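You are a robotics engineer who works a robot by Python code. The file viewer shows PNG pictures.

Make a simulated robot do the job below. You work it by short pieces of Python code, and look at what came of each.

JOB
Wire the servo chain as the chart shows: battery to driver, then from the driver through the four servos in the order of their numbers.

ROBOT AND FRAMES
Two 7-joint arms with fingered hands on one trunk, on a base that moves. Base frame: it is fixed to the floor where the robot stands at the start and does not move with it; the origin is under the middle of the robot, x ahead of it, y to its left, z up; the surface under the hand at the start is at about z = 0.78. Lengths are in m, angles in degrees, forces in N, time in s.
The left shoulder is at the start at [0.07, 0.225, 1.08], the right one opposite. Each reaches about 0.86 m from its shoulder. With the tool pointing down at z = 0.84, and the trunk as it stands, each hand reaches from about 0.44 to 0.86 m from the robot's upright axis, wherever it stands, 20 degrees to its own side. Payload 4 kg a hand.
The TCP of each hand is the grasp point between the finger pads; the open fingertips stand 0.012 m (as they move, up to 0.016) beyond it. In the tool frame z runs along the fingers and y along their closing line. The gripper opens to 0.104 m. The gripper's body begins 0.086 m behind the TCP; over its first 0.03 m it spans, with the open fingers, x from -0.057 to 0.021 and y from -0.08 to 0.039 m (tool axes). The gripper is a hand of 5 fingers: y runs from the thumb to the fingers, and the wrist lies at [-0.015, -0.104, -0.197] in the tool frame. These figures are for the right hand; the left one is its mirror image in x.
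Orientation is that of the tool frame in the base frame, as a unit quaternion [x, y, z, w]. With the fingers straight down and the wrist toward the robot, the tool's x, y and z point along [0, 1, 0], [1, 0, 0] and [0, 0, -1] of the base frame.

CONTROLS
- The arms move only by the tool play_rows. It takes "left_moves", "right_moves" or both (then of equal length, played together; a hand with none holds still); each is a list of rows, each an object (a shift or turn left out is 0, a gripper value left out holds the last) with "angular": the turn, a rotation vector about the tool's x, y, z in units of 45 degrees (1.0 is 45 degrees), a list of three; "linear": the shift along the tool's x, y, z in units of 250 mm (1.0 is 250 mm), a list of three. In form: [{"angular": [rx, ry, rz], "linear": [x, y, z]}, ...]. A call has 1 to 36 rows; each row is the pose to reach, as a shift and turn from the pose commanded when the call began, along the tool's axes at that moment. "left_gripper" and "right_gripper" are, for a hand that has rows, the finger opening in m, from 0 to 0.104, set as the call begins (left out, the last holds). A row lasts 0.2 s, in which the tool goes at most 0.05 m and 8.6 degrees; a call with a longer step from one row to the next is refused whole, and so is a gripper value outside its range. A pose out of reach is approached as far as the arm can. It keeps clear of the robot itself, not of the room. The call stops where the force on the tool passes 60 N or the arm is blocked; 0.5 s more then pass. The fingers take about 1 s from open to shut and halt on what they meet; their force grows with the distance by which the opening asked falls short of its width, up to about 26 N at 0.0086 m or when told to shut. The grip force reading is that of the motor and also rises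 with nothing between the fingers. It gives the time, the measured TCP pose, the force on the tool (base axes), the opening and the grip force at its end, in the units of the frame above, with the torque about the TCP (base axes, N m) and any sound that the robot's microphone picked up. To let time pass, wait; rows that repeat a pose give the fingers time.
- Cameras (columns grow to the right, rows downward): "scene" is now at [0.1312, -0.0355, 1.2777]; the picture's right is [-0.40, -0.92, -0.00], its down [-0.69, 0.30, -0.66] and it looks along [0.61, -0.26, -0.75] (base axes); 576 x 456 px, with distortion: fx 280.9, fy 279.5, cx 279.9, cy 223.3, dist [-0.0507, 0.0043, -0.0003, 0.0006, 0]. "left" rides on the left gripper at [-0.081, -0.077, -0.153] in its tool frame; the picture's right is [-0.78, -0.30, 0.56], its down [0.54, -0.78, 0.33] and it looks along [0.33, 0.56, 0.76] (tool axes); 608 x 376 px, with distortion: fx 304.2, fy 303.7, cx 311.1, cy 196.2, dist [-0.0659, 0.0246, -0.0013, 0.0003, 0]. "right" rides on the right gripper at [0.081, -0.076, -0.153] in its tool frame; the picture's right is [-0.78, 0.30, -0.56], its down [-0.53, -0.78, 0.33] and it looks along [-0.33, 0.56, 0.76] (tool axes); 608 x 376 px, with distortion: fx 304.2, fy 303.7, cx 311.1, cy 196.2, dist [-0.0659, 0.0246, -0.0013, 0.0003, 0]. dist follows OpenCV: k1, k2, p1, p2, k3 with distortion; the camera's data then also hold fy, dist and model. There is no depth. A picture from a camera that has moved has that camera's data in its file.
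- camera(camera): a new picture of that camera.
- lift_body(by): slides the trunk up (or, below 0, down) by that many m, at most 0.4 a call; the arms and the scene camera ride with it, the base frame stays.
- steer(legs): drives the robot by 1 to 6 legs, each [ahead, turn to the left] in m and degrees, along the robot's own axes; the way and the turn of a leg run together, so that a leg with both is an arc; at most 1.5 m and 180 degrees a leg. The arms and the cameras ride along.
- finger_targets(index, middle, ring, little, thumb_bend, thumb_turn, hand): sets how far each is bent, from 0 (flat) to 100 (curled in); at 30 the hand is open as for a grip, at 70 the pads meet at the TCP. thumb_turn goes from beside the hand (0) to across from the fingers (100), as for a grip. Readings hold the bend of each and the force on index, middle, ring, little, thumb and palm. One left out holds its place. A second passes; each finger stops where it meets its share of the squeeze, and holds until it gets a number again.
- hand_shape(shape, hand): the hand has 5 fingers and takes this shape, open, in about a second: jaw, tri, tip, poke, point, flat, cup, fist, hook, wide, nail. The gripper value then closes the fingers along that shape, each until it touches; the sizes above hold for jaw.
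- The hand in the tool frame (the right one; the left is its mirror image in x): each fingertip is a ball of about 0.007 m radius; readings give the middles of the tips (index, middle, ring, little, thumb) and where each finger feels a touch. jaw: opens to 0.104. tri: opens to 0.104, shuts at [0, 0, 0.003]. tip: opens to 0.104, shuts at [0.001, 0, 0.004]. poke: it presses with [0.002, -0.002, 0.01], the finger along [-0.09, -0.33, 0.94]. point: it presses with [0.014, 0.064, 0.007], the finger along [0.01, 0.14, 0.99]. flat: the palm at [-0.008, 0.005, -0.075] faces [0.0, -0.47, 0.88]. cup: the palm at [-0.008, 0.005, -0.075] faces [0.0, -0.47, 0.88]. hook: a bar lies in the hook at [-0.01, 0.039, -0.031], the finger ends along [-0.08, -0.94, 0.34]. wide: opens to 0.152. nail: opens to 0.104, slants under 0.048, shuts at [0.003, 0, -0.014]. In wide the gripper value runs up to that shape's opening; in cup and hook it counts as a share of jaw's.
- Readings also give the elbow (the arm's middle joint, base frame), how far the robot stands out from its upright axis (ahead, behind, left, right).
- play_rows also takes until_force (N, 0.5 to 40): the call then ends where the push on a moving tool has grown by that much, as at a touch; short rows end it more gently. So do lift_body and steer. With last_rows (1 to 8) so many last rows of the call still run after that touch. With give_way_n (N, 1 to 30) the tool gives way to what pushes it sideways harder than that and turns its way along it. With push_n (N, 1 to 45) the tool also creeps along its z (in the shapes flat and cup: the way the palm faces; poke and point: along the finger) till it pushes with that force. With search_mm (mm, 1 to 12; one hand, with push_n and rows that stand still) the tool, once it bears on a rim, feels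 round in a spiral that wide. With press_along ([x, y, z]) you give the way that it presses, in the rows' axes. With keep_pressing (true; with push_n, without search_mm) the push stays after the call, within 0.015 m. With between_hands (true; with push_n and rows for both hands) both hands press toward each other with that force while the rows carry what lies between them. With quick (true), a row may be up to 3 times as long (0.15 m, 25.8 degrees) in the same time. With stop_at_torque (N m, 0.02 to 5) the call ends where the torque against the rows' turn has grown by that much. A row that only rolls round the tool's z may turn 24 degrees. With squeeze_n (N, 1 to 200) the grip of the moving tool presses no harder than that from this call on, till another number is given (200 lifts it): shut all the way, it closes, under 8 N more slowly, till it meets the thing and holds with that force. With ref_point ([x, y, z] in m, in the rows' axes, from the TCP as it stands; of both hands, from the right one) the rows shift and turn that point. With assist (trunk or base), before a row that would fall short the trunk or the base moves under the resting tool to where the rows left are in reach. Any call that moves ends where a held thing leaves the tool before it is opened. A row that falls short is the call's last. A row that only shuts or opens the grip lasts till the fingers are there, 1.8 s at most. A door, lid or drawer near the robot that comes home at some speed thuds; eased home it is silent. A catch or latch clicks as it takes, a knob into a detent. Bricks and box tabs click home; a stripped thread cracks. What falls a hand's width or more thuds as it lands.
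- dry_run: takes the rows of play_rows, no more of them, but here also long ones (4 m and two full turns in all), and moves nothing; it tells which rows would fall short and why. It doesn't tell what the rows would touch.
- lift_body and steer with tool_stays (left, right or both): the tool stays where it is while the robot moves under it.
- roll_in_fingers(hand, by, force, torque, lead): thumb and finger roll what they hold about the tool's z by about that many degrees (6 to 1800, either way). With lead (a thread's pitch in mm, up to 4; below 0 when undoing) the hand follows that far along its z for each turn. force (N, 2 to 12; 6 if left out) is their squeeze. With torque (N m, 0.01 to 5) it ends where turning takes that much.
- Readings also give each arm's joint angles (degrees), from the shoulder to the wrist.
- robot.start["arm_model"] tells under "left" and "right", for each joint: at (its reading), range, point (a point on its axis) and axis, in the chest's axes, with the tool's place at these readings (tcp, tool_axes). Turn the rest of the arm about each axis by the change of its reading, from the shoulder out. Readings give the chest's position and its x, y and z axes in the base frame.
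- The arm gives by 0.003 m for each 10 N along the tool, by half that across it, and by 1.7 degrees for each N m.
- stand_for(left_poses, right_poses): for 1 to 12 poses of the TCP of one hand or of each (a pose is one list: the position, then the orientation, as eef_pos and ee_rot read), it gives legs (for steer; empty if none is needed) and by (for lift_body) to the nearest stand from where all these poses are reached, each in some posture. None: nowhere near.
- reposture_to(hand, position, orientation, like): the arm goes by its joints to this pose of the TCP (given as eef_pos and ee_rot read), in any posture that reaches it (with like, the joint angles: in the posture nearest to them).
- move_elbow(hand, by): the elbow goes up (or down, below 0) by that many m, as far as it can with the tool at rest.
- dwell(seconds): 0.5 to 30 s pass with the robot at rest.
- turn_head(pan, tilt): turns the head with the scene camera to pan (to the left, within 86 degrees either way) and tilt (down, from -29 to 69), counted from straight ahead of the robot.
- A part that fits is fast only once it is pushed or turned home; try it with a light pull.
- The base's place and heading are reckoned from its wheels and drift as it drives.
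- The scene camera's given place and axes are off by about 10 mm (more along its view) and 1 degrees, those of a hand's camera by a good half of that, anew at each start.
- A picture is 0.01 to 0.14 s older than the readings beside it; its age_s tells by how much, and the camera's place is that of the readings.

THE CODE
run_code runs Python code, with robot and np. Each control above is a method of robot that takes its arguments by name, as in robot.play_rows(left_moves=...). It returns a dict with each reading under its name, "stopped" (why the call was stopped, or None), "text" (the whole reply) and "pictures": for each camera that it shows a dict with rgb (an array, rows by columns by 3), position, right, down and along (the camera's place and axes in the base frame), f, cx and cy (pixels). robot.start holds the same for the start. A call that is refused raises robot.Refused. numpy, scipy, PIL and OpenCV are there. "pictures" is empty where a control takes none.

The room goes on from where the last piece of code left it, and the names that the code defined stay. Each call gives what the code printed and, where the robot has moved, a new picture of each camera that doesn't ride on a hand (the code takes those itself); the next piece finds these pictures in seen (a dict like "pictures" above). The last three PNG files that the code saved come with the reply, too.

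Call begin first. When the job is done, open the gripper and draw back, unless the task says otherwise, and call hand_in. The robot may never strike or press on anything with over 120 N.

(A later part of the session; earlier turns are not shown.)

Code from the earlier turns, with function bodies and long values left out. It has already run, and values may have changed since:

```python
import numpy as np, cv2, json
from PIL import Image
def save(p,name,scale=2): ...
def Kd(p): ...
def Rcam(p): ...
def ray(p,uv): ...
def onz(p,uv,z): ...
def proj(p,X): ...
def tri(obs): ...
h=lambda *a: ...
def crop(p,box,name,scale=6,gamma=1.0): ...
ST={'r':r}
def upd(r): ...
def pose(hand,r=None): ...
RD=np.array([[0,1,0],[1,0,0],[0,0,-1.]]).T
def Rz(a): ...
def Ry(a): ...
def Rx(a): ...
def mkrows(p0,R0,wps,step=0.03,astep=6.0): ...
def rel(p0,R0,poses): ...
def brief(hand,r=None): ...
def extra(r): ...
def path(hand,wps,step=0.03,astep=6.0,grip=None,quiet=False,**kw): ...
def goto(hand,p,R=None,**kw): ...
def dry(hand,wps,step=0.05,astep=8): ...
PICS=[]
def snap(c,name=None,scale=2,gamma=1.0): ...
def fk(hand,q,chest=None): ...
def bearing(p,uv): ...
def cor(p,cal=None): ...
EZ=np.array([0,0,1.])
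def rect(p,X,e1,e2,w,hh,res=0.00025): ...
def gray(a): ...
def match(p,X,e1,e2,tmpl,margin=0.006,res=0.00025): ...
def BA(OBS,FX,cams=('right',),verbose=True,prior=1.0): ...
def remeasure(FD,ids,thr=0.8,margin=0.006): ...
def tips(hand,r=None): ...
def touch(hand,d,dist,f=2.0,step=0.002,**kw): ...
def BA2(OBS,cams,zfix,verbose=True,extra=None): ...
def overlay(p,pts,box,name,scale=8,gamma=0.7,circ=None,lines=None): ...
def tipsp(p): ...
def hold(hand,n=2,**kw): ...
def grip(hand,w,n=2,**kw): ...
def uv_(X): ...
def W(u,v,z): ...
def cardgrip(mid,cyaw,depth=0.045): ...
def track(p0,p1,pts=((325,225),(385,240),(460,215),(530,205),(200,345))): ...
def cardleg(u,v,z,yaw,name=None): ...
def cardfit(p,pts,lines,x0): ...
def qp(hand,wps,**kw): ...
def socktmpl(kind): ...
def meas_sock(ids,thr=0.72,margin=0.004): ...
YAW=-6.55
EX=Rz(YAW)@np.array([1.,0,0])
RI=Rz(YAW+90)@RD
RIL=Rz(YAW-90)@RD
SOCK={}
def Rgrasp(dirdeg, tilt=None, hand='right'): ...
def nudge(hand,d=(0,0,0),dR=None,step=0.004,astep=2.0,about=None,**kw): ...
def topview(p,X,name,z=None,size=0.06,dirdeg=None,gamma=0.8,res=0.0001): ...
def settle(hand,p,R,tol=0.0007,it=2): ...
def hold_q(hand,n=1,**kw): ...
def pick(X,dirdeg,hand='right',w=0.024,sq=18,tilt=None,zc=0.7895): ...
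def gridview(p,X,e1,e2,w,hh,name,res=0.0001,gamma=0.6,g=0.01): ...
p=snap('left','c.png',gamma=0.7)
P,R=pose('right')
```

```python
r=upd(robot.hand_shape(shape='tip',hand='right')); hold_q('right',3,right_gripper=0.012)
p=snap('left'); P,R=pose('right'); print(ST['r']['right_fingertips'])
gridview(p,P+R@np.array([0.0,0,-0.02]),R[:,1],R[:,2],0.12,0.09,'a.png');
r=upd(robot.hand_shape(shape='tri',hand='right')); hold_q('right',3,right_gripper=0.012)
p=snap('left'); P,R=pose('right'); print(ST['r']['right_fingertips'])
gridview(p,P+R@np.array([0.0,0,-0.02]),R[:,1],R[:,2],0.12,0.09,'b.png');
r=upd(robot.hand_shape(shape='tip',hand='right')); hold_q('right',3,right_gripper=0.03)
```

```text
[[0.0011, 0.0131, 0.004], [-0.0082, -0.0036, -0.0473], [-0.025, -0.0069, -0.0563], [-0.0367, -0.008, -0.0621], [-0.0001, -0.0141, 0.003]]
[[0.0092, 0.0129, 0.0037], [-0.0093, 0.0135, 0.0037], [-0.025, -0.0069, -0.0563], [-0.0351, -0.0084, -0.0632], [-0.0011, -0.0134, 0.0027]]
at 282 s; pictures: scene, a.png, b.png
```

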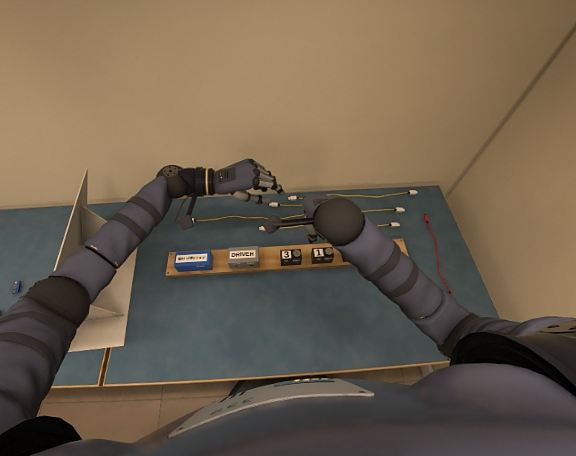

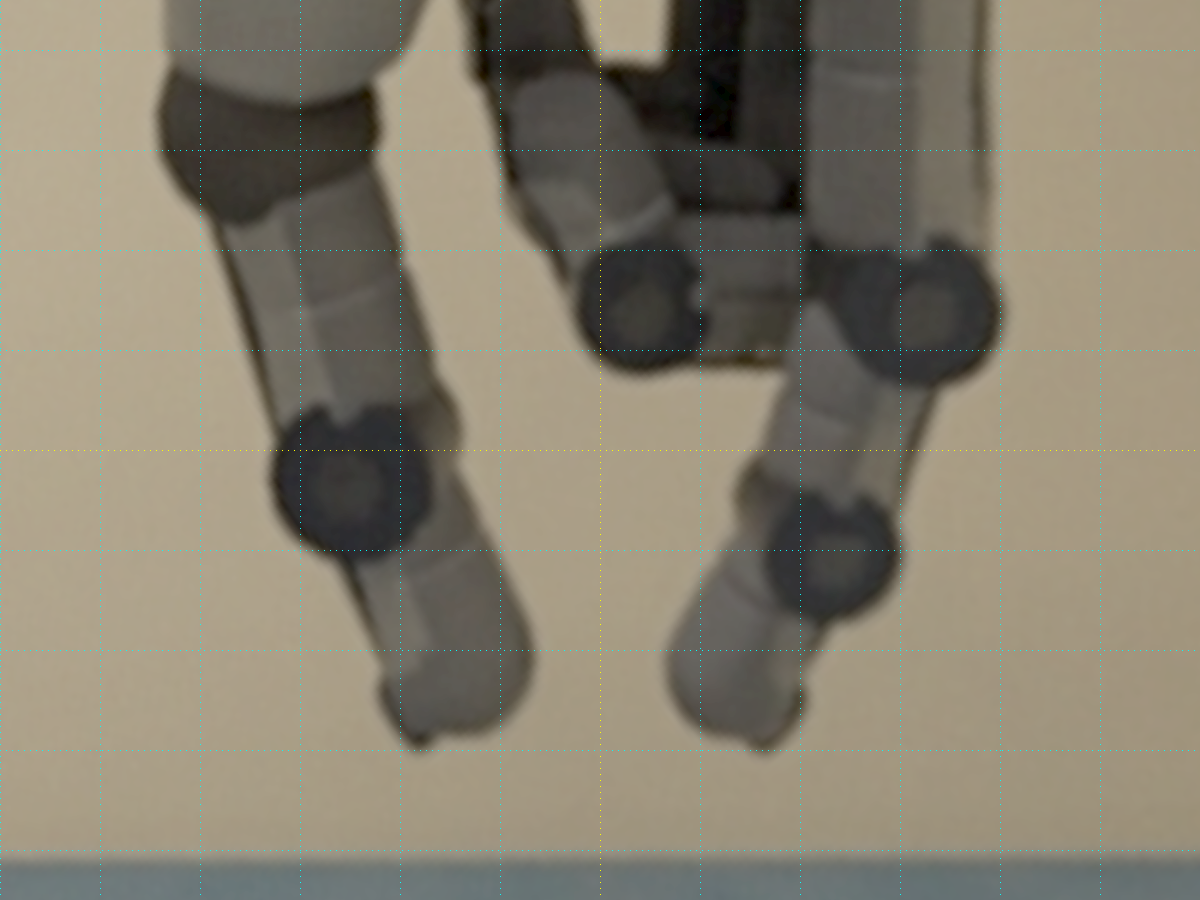

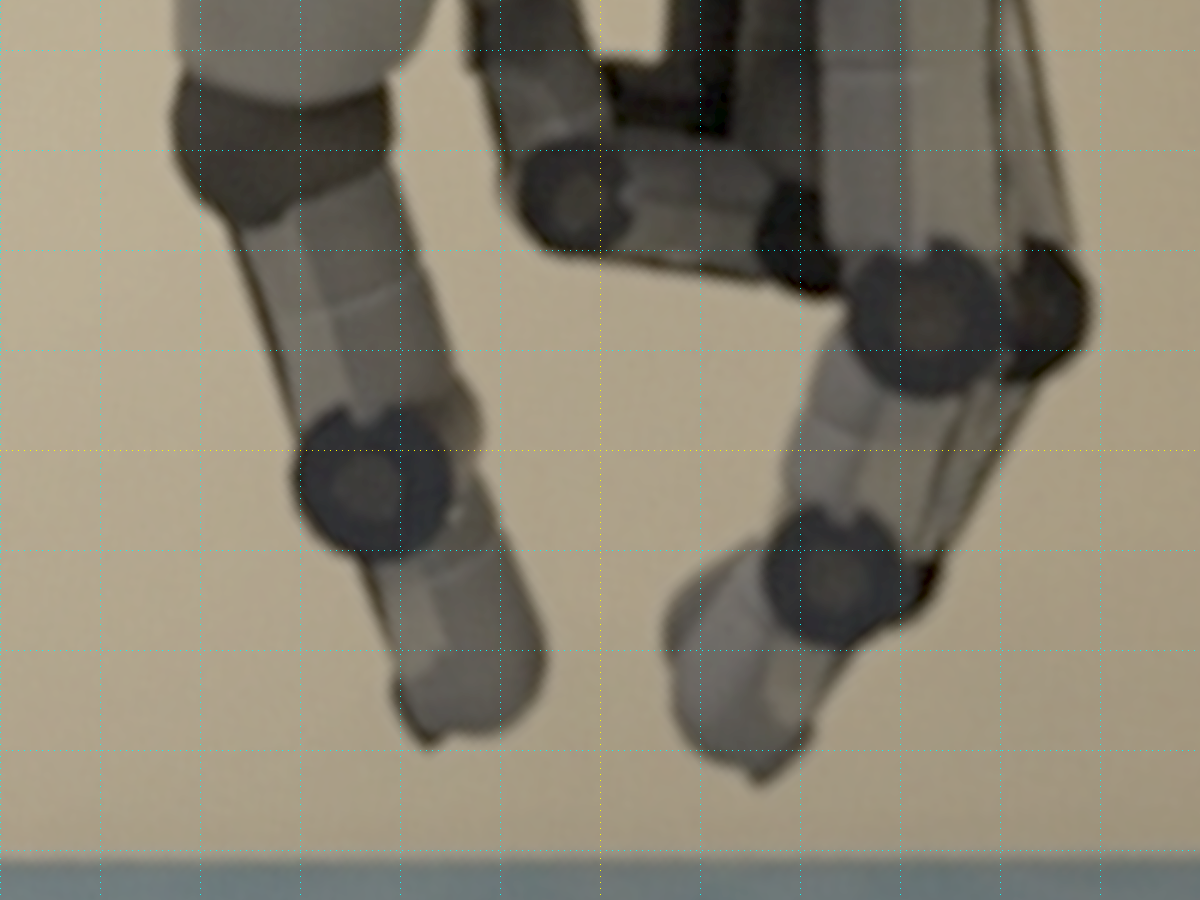

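```python
qp('left',[(W(0.50,0.10,1.10),Rx(-20)@RIL),(W(0.45,0.25,1.12),RIL)])
r=upd(robot.hand_shape(shape='nail',hand='right')); hold_q('right',3,right_gripper=0.022)
NAIL=np.array([0.003,-0.0004,-0.0146])
qp('right',[(W(0.36,-0.35,0.92),Rgrasp(-90,15)),(W(0.338,-0.49,0.86),Rgrasp(-160,15)),(W(0.338,-0.508,0.80),Rgrasp(-190.5,15))])
hold_q('right',2); brief('right')
p=snap('right','a.png',gamma=0.7)
topview(p,W(0.3374,-0.508,0.7875),'b.png',dirdeg=-190.5);
```

```text
right t 294.6 pos [0.2783, -0.5443, 0.8009] rot [0.987, -0.091, -0.129, -0.014] F [0.1, 0.2, 0.3] T [0.0, -0.01, 0.01] w 0.022 gf 0.0 ff [0.0, 0.1, 0.0, 0.0, 0.0, 0.0] q [-8.6, 28.7, 5.3, 78.8, -6.3, -89.3, 90.6] elb [0.0465, -0.383, 1.0972] chest 1.3833 stopped None
at 295 s; pictures: scene, a.png, b.png
```

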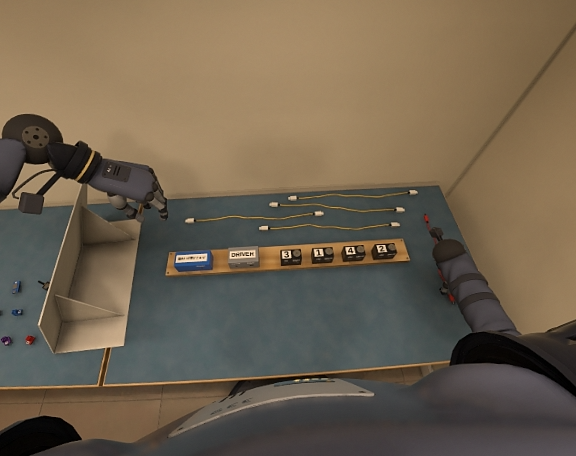

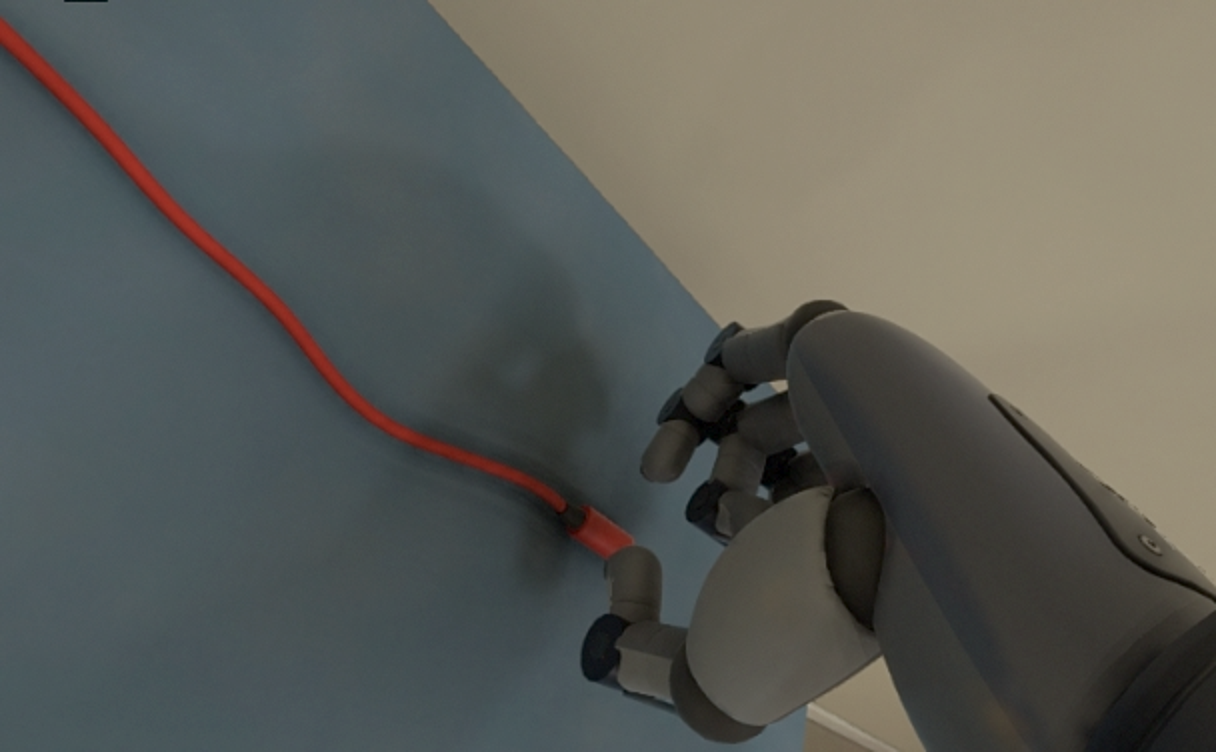

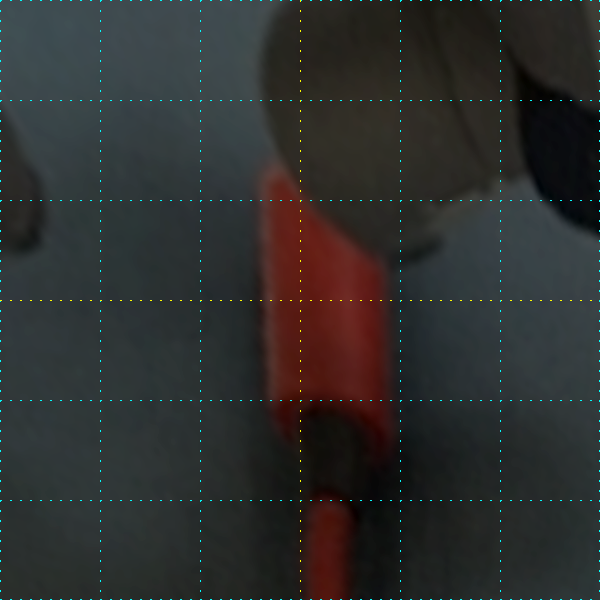

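```python
def off(X,dirdeg,fwd,right): 
    return np.array(X)+Rz(dirdeg)@np.array([fwd,-right,0])
def pickdown(X,dirdeg,hand='right',w=0.022,tilt=0,pin=NAIL,roll=0):
    R=Rz(dirdeg)@Rx(roll)@Rz(-dirdeg)@Rgrasp(dirdeg,tilt,hand); X=np.array(X,float); X[2]=0.7895
    pin=pin*np.array([1 if hand=='right' else -1,1,1])
    P=X-R@pin
    qp(hand,[(P+[0,0,0.012],R)],step=0.01,grip=w); settle(hand,P+[0,0,0.012],R)
    import io,contextlib
    with contextlib.redirect_stdout(io.StringIO()): r=nudge(hand,[0,0,-0.016],step=0.0015,until_force=1.5)
    print('touch at',tips(hand)[[0,4]].tolist(),r[hand+'_finger forces'],r['stopped'] is not None)
    return r
def tipinfo(hand):
    r=ST['r']; print('w',r[hand+'_grip_width'],'gf',r[hand+'_grip_force'],'ff',r[hand+'_finger forces'],'tips',r[hand+'_fingertips'][0],r[hand+'_fingertips'][4],'z',tips(hand)[[0,4],2],'F',r[hand+'_ft_force'])
def closeon(hand,sq=5,push=3):
    P,R=pose(hand); down=[float(x) for x in R.T@np.array([0,0,-1.])]
    r=hold_q(hand,3,push_n=push,press_along=down); tipinfo(hand)
    r=hold_q(hand,6,push_n=push,press_along=down,squeeze_n=sq,**{hand+'_gripper':0.0}); tipinfo(hand)
X=off(W(0.3374,-0.508,0.7875),-190.5,-0.005,0.0027)
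pickdown(X,-189,tilt=15); closeon('right')
p=snap('right'); crop(p,(240,190,400,330),'a.png',6,0.7)
nudge('right',[0,0,0.016],step=0.008); hold_q('right',2); tipinfo('right')
p=snap('right'); crop(p,(240,190,400,330),'b.png',6,0.7)
```

```text
touch at [[0.27868276682053433, -0.5604717526926842, 0.7882223359910477], [0.28429860320124695, -0.523599841736107, 0.7889039254241352]] [0.7, 0.0, 0.0, 0.0, 0.1, 0.0] True
w 0.0225 gf 0.0 ff [2.5, 0.1, 0.0, 0.0, 0.0, 0.0] tips [0.0023, 0.0182, -0.0143] [0.002, -0.0191, -0.0147] z [0.7878 0.7884] F [-1.2, 0.6, 3.1]
w 0.0067 gf 5.5 ff [6.1, 0.1, 0.1, 0.1, 3.6, 0.1] tips [0.0043, 0.0095, -0.0146] [0.0032, -0.0117, -0.0146] z [0.7879 0.7882] F [-1.7, -1.6, 3.0]
w 0.0066 gf 3.2 ff [2.4, 0.1, 0.0, 0.0, 2.4, 0.1] tips [0.0028, 0.0096, -0.015] [0.0028, -0.012, -0.0153] z [0.8041 0.8045] F [0.2, 0.4, -0.3]
at 304 s; pictures: scene, a.png, b.png
```

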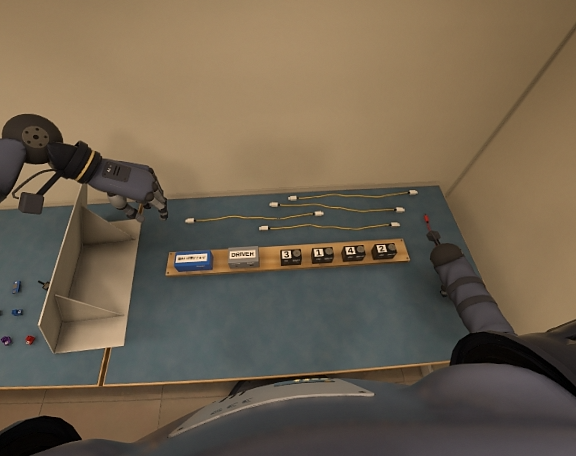

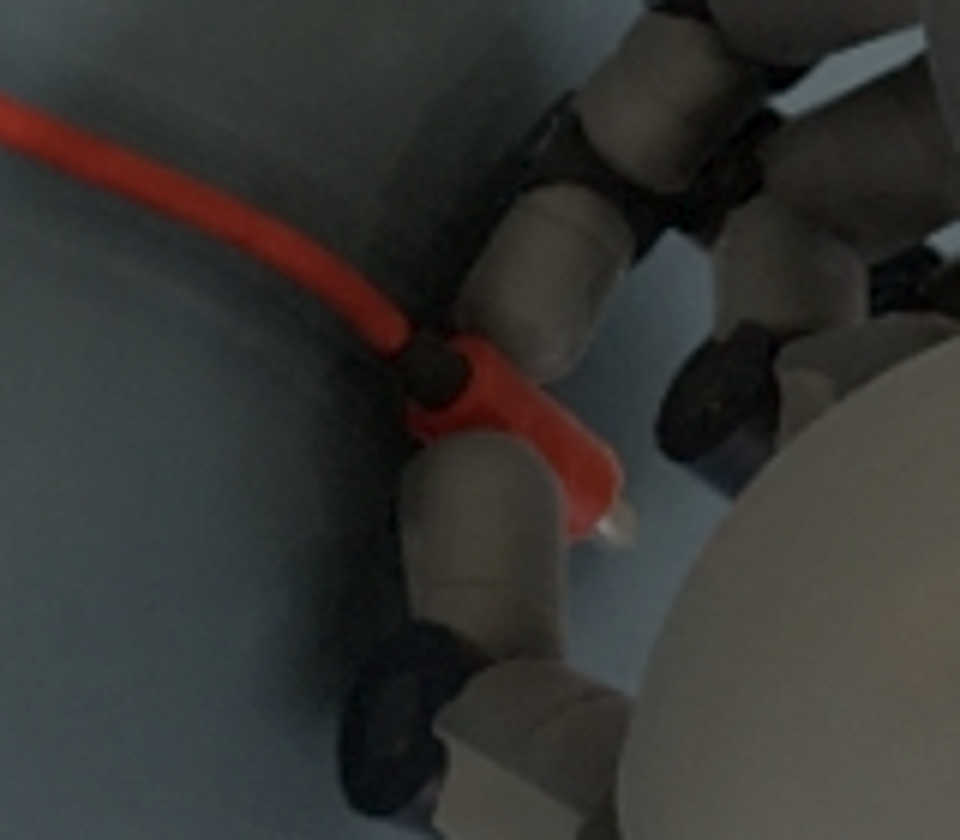

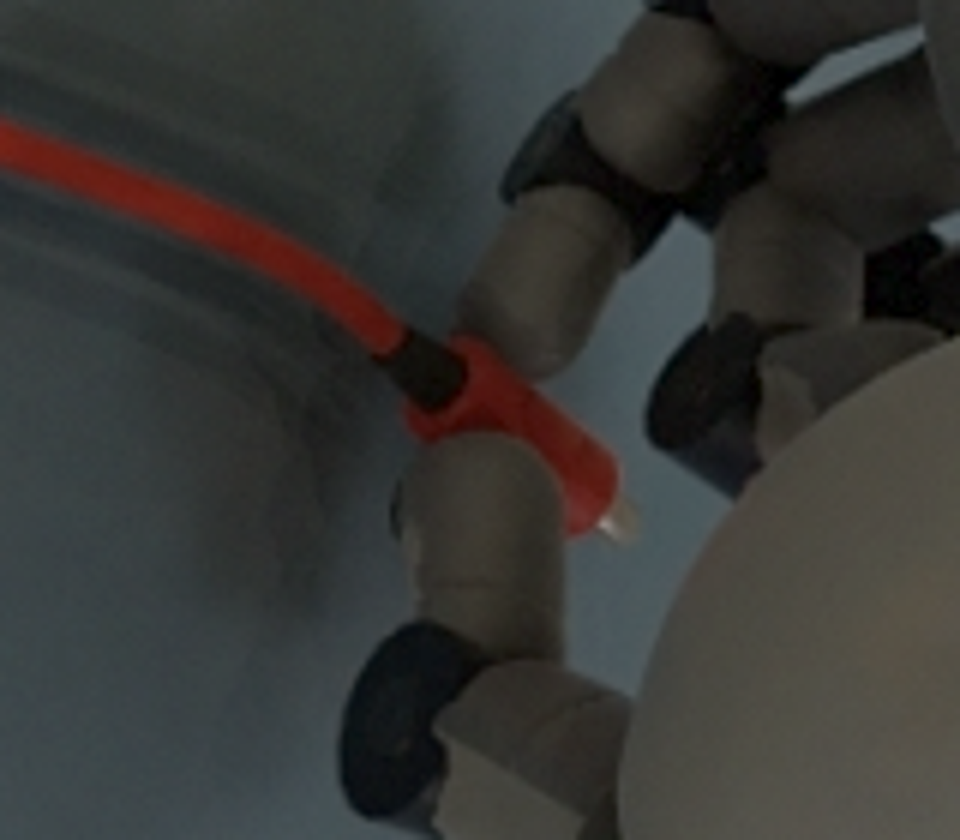

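```python
ims=[]
for sq in (8,12,16):
    hold_q('right',4,right_gripper=0.0,squeeze_n=sq); tipinfo('right')
    p=snap('right'); ims.append(p['rgb'][210:310,280:380])
    if ST['r']['right_finger forces'][0]<2: break
r=upd(robot.finger_targets(hand='right',middle=100,ring=100,little=100)); tipinfo('right'); print(r['right_fingertips'],r['right_bend'])
p=snap('right'); ims.append(p['rgb'][210:310,280:380])
a=np.hstack(ims); crop(a,(0,0,a.shape[1],a.shape[0]),'a.png',4,0.7)
```

```text
w 0.0058 gf 3.7 ff [3.1, 0.0, 0.0, 0.1, 3.2, 0.0] tips [0.0041, 0.0091, -0.0125] [0.0022, -0.013, -0.0151] z [0.8014 0.8045] F [0.2, -0.6, -0.2]
w 0.0057 gf 6.0 ff [4.6, 0.0, 0.0, 0.0, 4.8, 0.1] tips [0.0041, 0.0091, -0.0125] [0.0022, -0.0114, -0.0148] z [0.8014 0.8042] F [0.2, 0.7, -0.2]
w 0.0056 gf 6.6 ff [6.6, 0.0, 0.2, 0.1, 6.9, 0.1] tips [0.0041, 0.0091, -0.0125] [0.0022, -0.0114, -0.0148] z [0.8014 0.8042] F [0.1, 0.5, -0.8]
w 0.0058 gf 6.8 ff [6.6, 0.0, 0.0, 0.0, 6.9, 0.0] tips [0.0041, 0.0091, -0.0125] [0.0022, -0.0114, -0.0148] z [0.8014 0.8042] F [0.0, 1.1, -0.3]
[[0.0041, 0.0091, -0.0125], [-0.0083, -0.0066, -0.0573], [-0.0253, -0.0091, -0.0619], [-0.036, -0.0096, -0.0683], [0.0022, -0.0114, -0.0148]] [75.0, 100.0, 100.0, 100.0, 50.0, 100.0]
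at 308 s; pictures: scene, a.png
```

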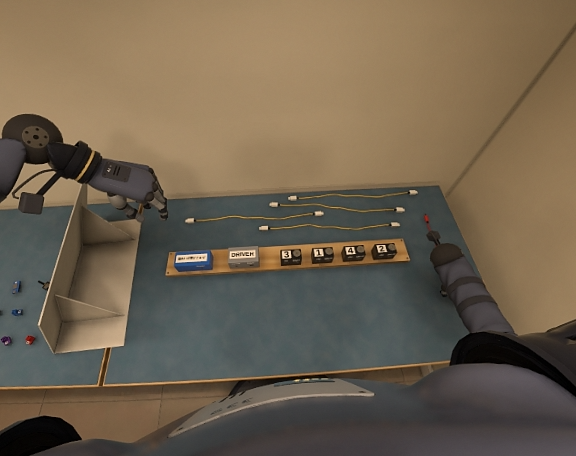

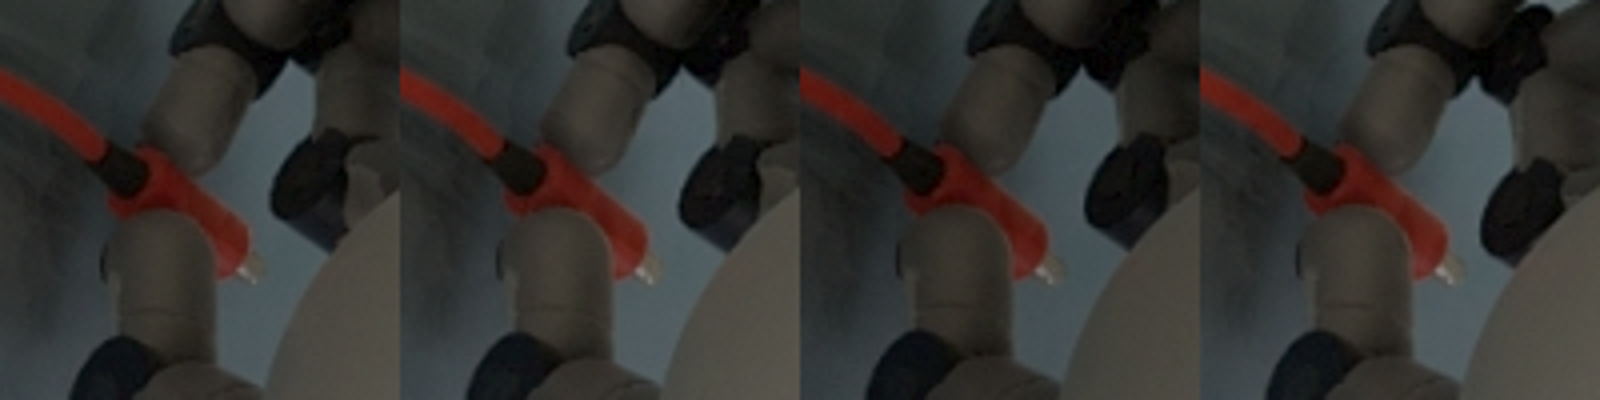

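```python
ref=PICS[-1]
r=qp('right',[(W(0.30,-0.50,0.83),Rgrasp(-180,15)),(W(0.27,-0.47,0.85),Rgrasp(-120,15)),(W(0.27,-0.40,0.86),Rgrasp(-40,15))],step=0.012,astep=4)
tipinfo('right'); p=snap('right','a.png',gamma=0.8)
if not r['stopped']:
    r=qp('right',[(W(0.29,-0.25,0.85),Rgrasp(YAW,15)),(W(0.33,0.0,0.83),None)],step=0.015,astep=4)
    tipinfo('right'); p=snap('right','b.png',gamma=0.8); brief('right')
```

```text
w 0.0057 gf 7.0 ff [6.3, 0.1, 0.1, 0.0, 6.7, 0.0] tips [0.0042, 0.0083, -0.0146] [0.0022, -0.0114, -0.0148] z [0.8738 0.8746] F [0.8, -0.1, -0.1]
w 0.0054 gf 6.0 ff [6.1, 0.0, 0.1, 0.0, 6.3, 0.0] tips [0.0038, 0.0073, -0.0138] [0.0022, -0.0114, -0.0148] z [0.84   0.8413] F [-0.5, 0.6, 0.2]
right t 323.1 pos [0.3273, -0.0355, 0.8276] rot [0.056, 0.99, -0.007, 0.128] F [-0.5, 0.6, 0.2] T [0.0, 0.01, -0.02] w 0.0054 gf 6.0 ff [6.1, 0.0, 0.1, 0.0, 6.3, 0.0] q [4.6, 31.0, -56.4, 103.5, -150.5, 41.3, 142.9] elb [0.1065, -0.3809, 1.0937] chest 1.3855 stopped None
at 323 s; pictures: scene, a.png, b.png
```

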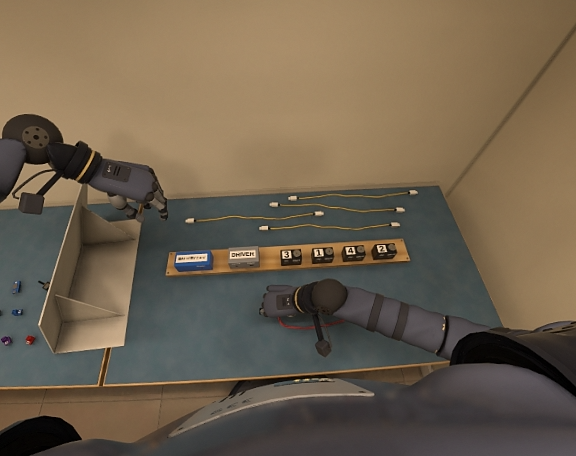

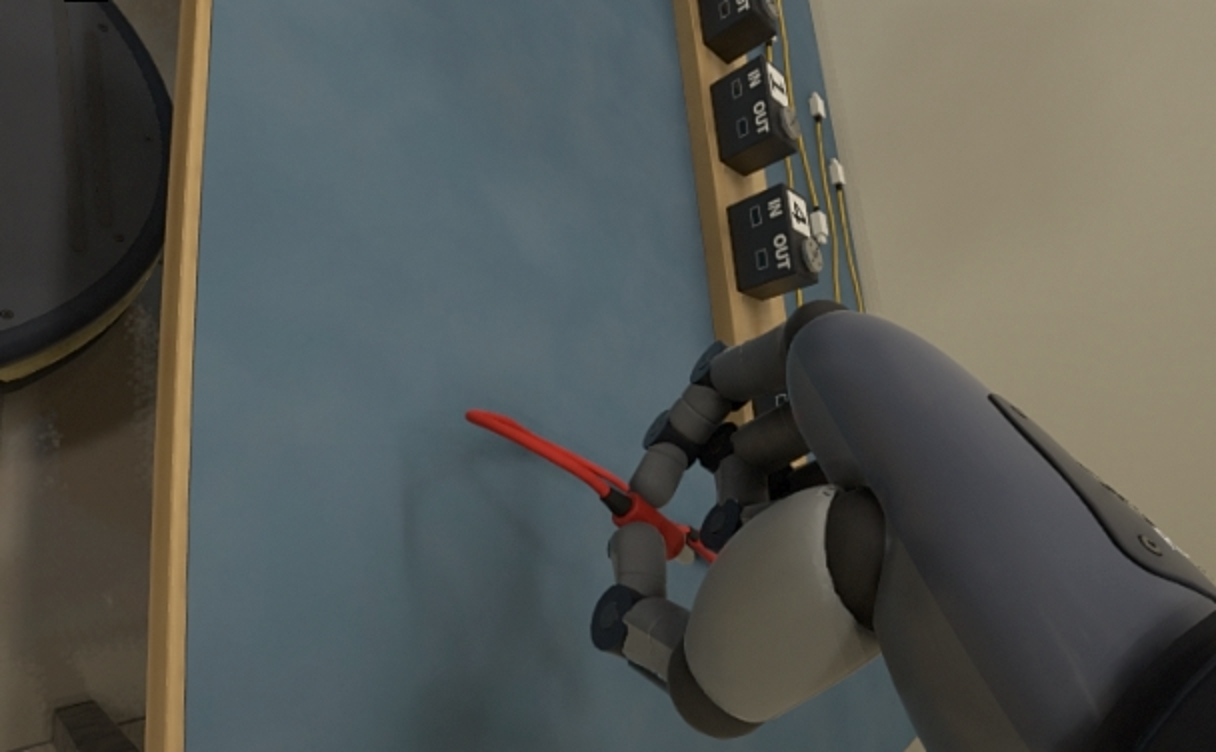

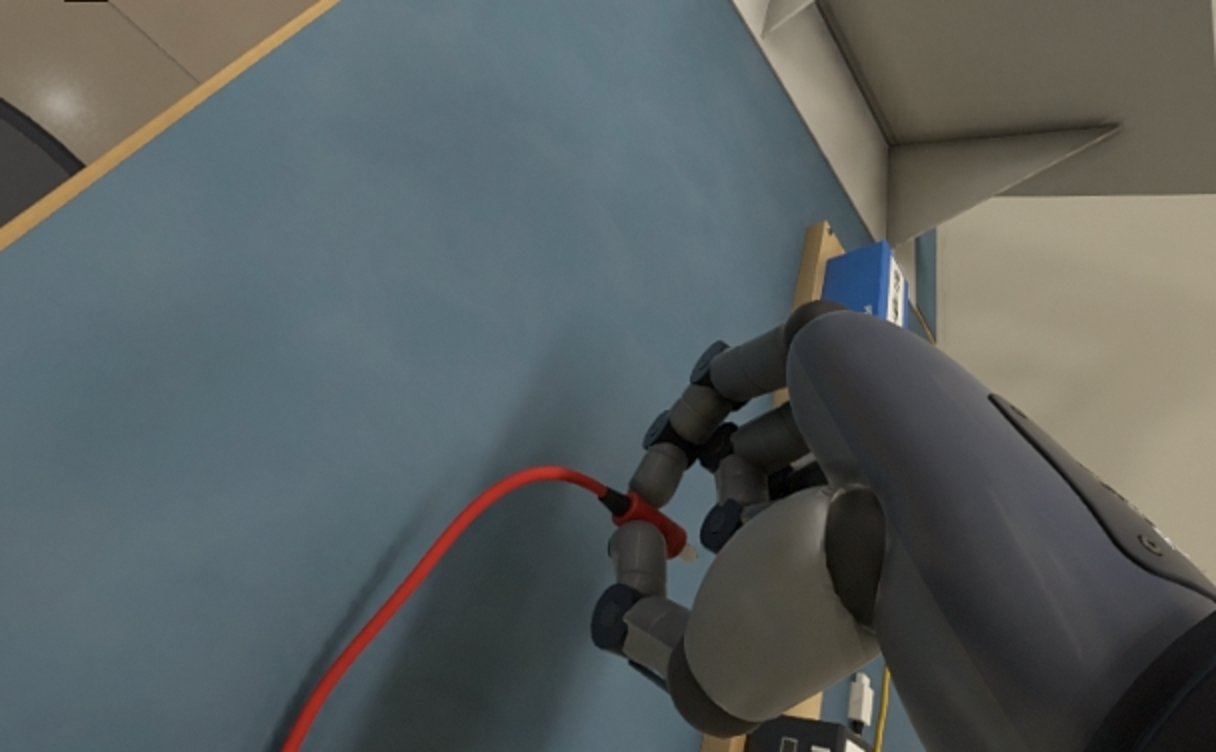

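```python
def segdist(a,b,c,d,n=25):
    A=a+(b-a)*np.linspace(0,1,n)[:,None]; C=c+(d-c)*np.linspace(0,1,n)[:,None]
    return np.linalg.norm(A[:,None]-C[None],axis=2).min()
def cardclear():
    r=ST['r']; tcp,Rt,pts=fk('left',r['left_joint angles']); a,b=W(0.26,0.478,1.047),W(0.68,0.478,1.047)
    return round(min(segdist(pts[3],pts[5],a,b),segdist(pts[1],pts[3],a,b))-0.055,3)
RLV=Rz(YAW)@Rx(-35)@Rz(-90)@RD
qp('right',[(W(0.34,-0.06,0.89),Rgrasp(YAW,15))],step=0.015)
Pp=tips('right')[[0,4]].mean(0)
qp('left',[(W(0.47,0.15,1.0),RIL)]); print(cardclear())
qp('left',[(Pp+W(0.13,0.055,-0.015),RLV)]); print(cardclear()); hold_q('left',2)
pl=snap('left','a.png'); pr=snap('right')
def zoomat(p,X,name,half=40,scale=12,gamma=0.7):
    uv=proj(cor(p),X)[0]; x0=int(uv[0]-half);y0=int(uv[1]-half)
    im=overlay(p,[],(x0,y0,x0+2*half,y0+2*half),None,scale,gamma)
    if name: im.save(name)
    p['z']=(x0,y0,scale); return im
def zp(p,x,y): x0,y0,s=p['z']; return (x0+x/s-0.5,y0+y/s-0.5)
zoomat(pl,Pp+0.008*EX,'b.png'); zoomat(pr,Pp+0.008*EX,'c.png');
```

```text
0.145
0.125
at 329 s; pictures: scene, a.png, b.png, c.png
```

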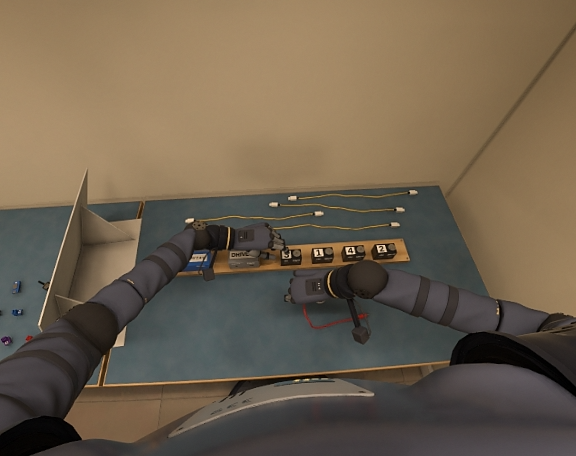

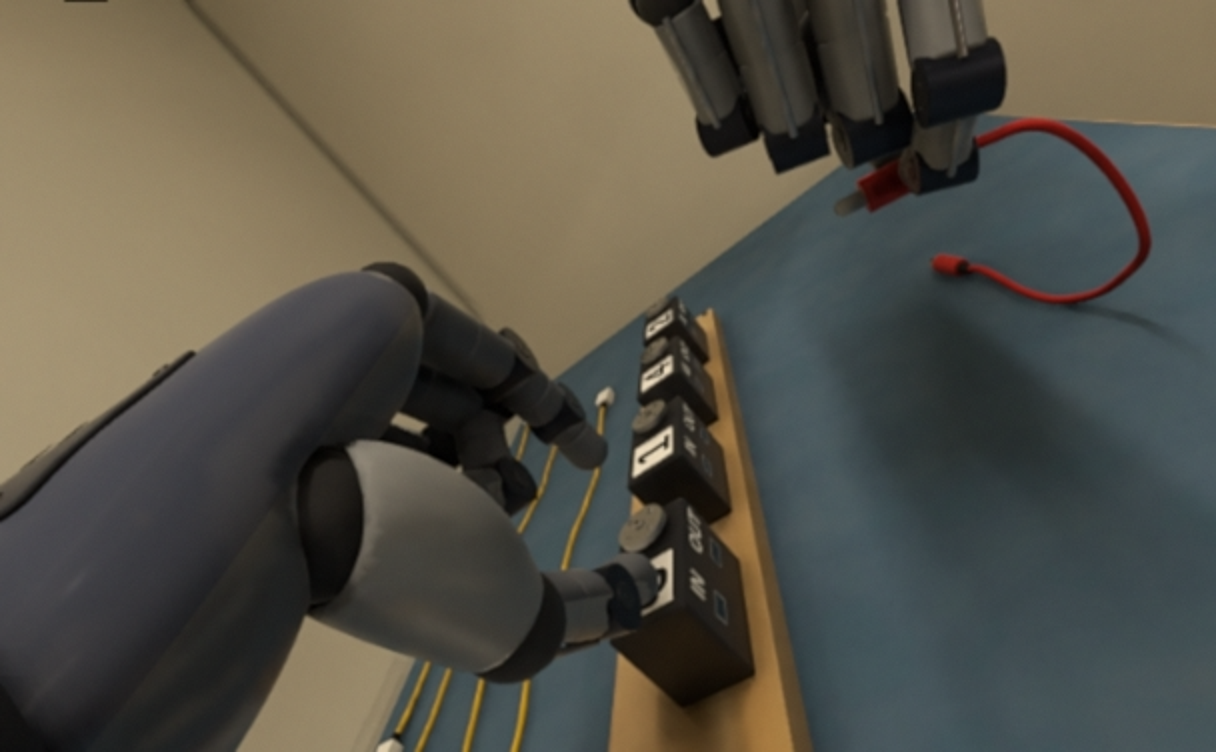

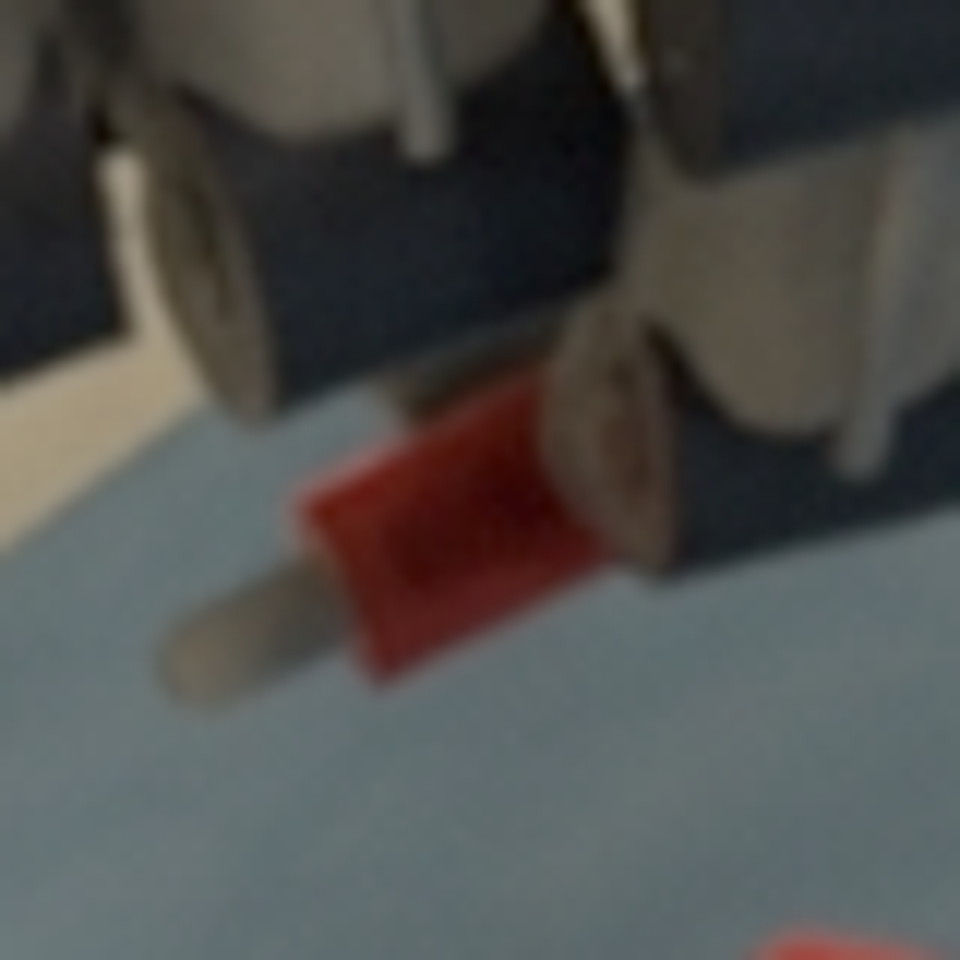

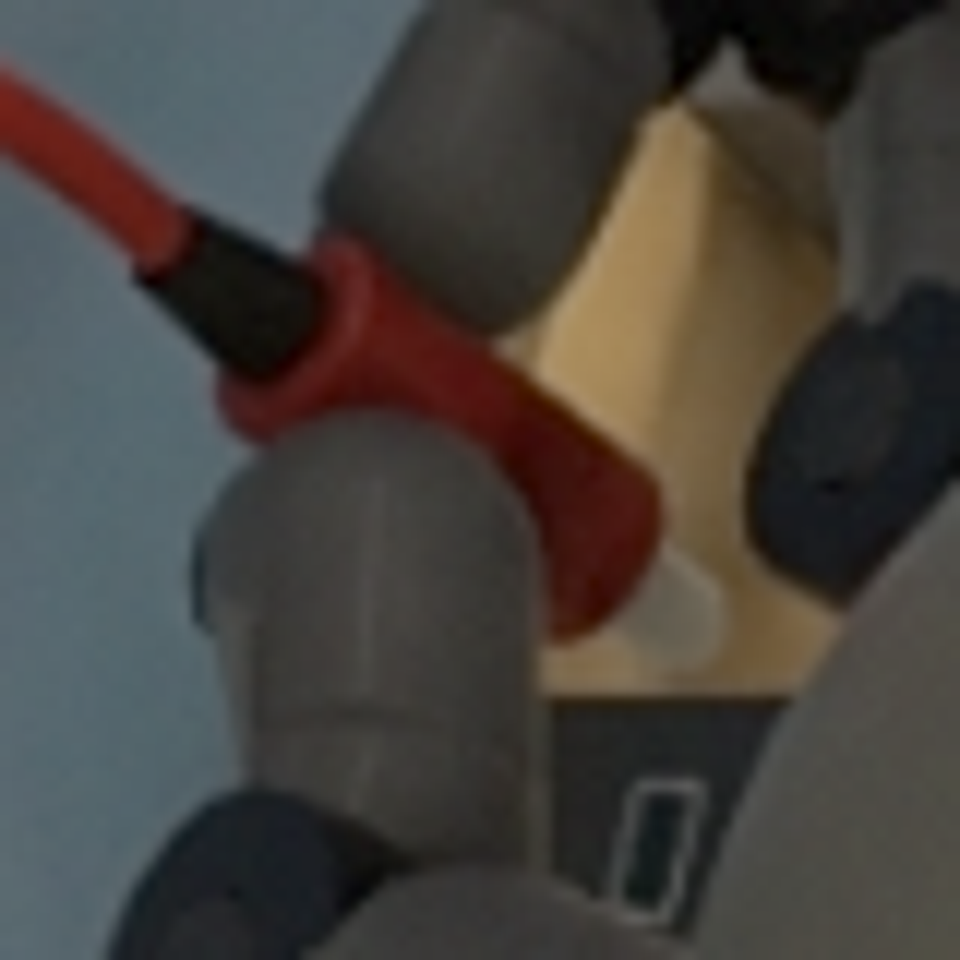

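```python
def plane(p,uvs):
    q=cor(p); V=np.array([ray(q,uv)[1] for uv in uvs]); n=np.linalg.svd(V)[2][-1]; return q['position'],n
def rayplane(p,uv,o,n):
    a,v=ray(cor(p),uv); return a+v*((o-a)@n)/(v@n)
def axis2(p1,u1,p2,u2):
    o1,n1=plane(p1,u1);o2,n2=plane(p2,u2); d=np.cross(n1,n2); d/=np.linalg.norm(d); d*=np.sign(d@EX)
    return d,(o1,n1),(o2,n2)
def angs(d): e=uv_(d); return np.degrees(np.arctan2(e[1],e[0])).round(1),np.degrees(np.arcsin(e[2])).round(1)
d,PLl,PLr=axis2(pl,[zp(pl,200,660),zp(pl,335,592),zp(pl,575,465),(978/2-.25,141/2-.25)],pr,[zp(pr,160,245),zp(pr,290,340),zp(pr,590,545),zp(pr,685,622)])
print('yaw,pitch',angs(d))
for n,uv in dict(tip=(685,622),front=(590,545),rear=(290,340),relief=(160,245)).items(): print(n,uv_(rayplane(pr,zp(pr,*uv),*PLl)))
for n,uv in dict(tip=(170,675),front=(335,592)).items(): print(n,uv_(rayplane(pl,zp(pl,*uv),*PLr)))
print(uv_(Pp))
P,R=pose('right',pr['r'])
gridview(pl,Pp+0.02*EX,EX,-EZ,0.10,0.08,'a.png');
```

```text
yaw,pitch (np.float64(-1.8), np.float64(10.5))
tip [ 0.3557 -0.0644  0.9057]
front [ 0.3484 -0.0637  0.9044]
rear [ 0.3278 -0.0634  0.9005]
relief [ 0.3193 -0.063   0.899 ]
tip [ 0.3589 -0.0642  0.9062]
front [ 0.35   -0.064   0.9046]
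[ 0.3331 -0.0647  0.9039]
at 329 s; pictures: a.png
```

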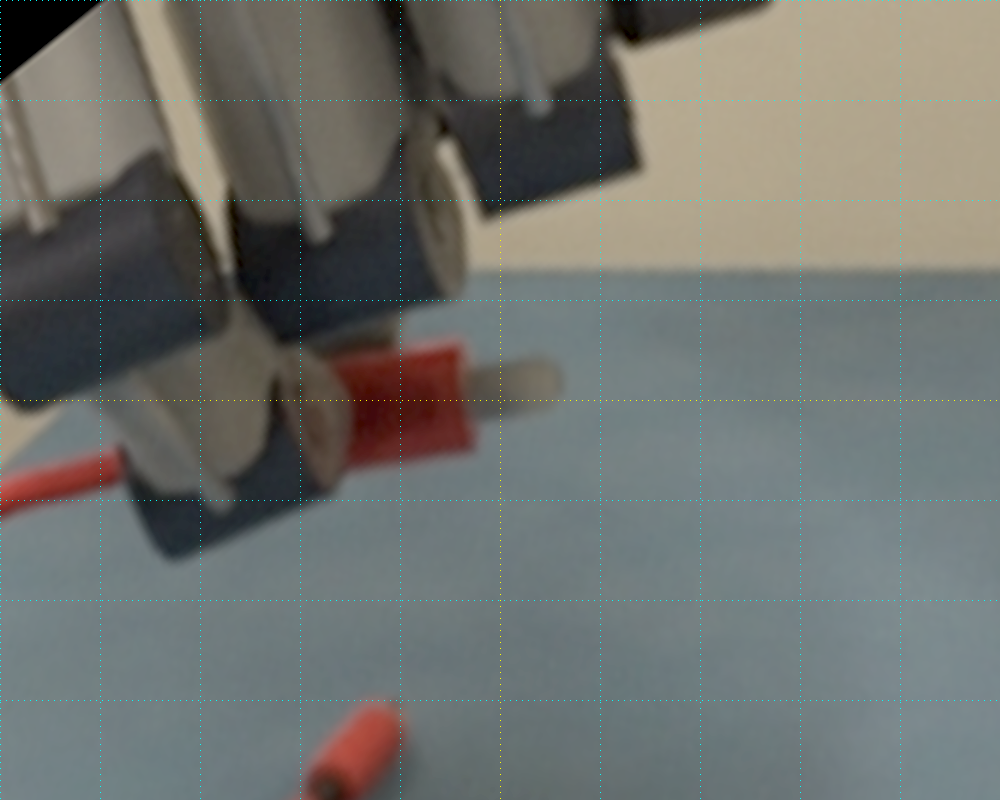

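```python
TIP=R.T@(W(0.3583,-0.0644,0.9060)-P); print(TIP)
qp('left',[(W(0.47,0.12,1.0),RIL),(W(0.42,0.33,1.18),Rz(-60)@RD)]); print(cardclear())
Rin=Rgrasp(YAW+1.5,13)
def tipto(hand,X,R,TIP,**kw): return qp(hand,[(np.array(X)-R@TIP,R)],**kw)
S_=SOCK['bpw']
dry('right',[(S_-0.04*EX+[0,0,0.02]-Rin@TIP,Rin),(S_+0.01*EX-Rin@TIP,Rin)])
```

```text
[-0.0216 -0.0021 -0.0098]
0.266
every row is in reach
right fingertips at the last pose, as now bent (base frame): [[0.475, 0.179, 0.817], [0.476, 0.164, 0.863], [0.49, 0.161, 0.87], [0.5, 0.16, 0.879], [0.474, 0.159, 0.818]]
at 333 s; pictures: scene
```

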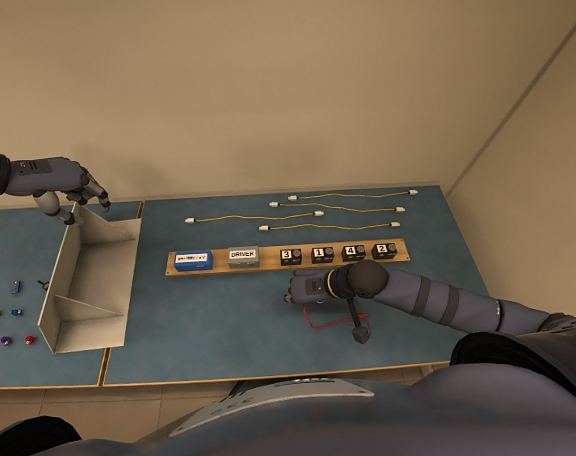

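```python
tipto('right',S_-0.05*EX+[0,0,0.01],Rin,TIP,step=0.015)
tipto('right',S_-0.012*EX,Rin,TIP,step=0.004,until_force=2.5); settle('right',S_-0.012*EX-Rin@TIP,Rin)
hold_q('right',2); brief('right')
def showins(S_,TIP,name='a.png',hand='right',half=40):
    p=snap(hand); P,R=pose(hand); T=P+R@TIP
    uv=proj(cor(p),T)[0]; x0=int(uv[0]-half);y0=int(uv[1]-half); sc=960//(2*half)
    overlay(p,[T,S_],(x0,y0,x0+2*half,y0+2*half),name,sc,0.6); p['z']=(x0,y0,sc)
    print('tip-socket (mm)',(uv_(T-S_)*1000).round(1)); return p
p=showins(S_,TIP); save(p,'b.png')
```

```text
right t 342.4 pos [0.4589, 0.1712, 0.8048] rot [0.042, 0.992, -0.007, 0.116] F [0.7, -1.2, 0.7] T [0.04, -0.01, 0.02] w 0.0054 gf 6.7 ff [6.2, 0.1, 0.1, 0.0, 6.3, 0.0] q [38.6, -5.6, -82.2, 50.3, -131.8, 29.6, 147.6] elb [0.2753, -0.1755, 1.131] chest 1.3841 stopped None
tip-socket (mm) [-12.3  -0.1   0.1]
at 342 s; pictures: scene, a.png, b.png
```

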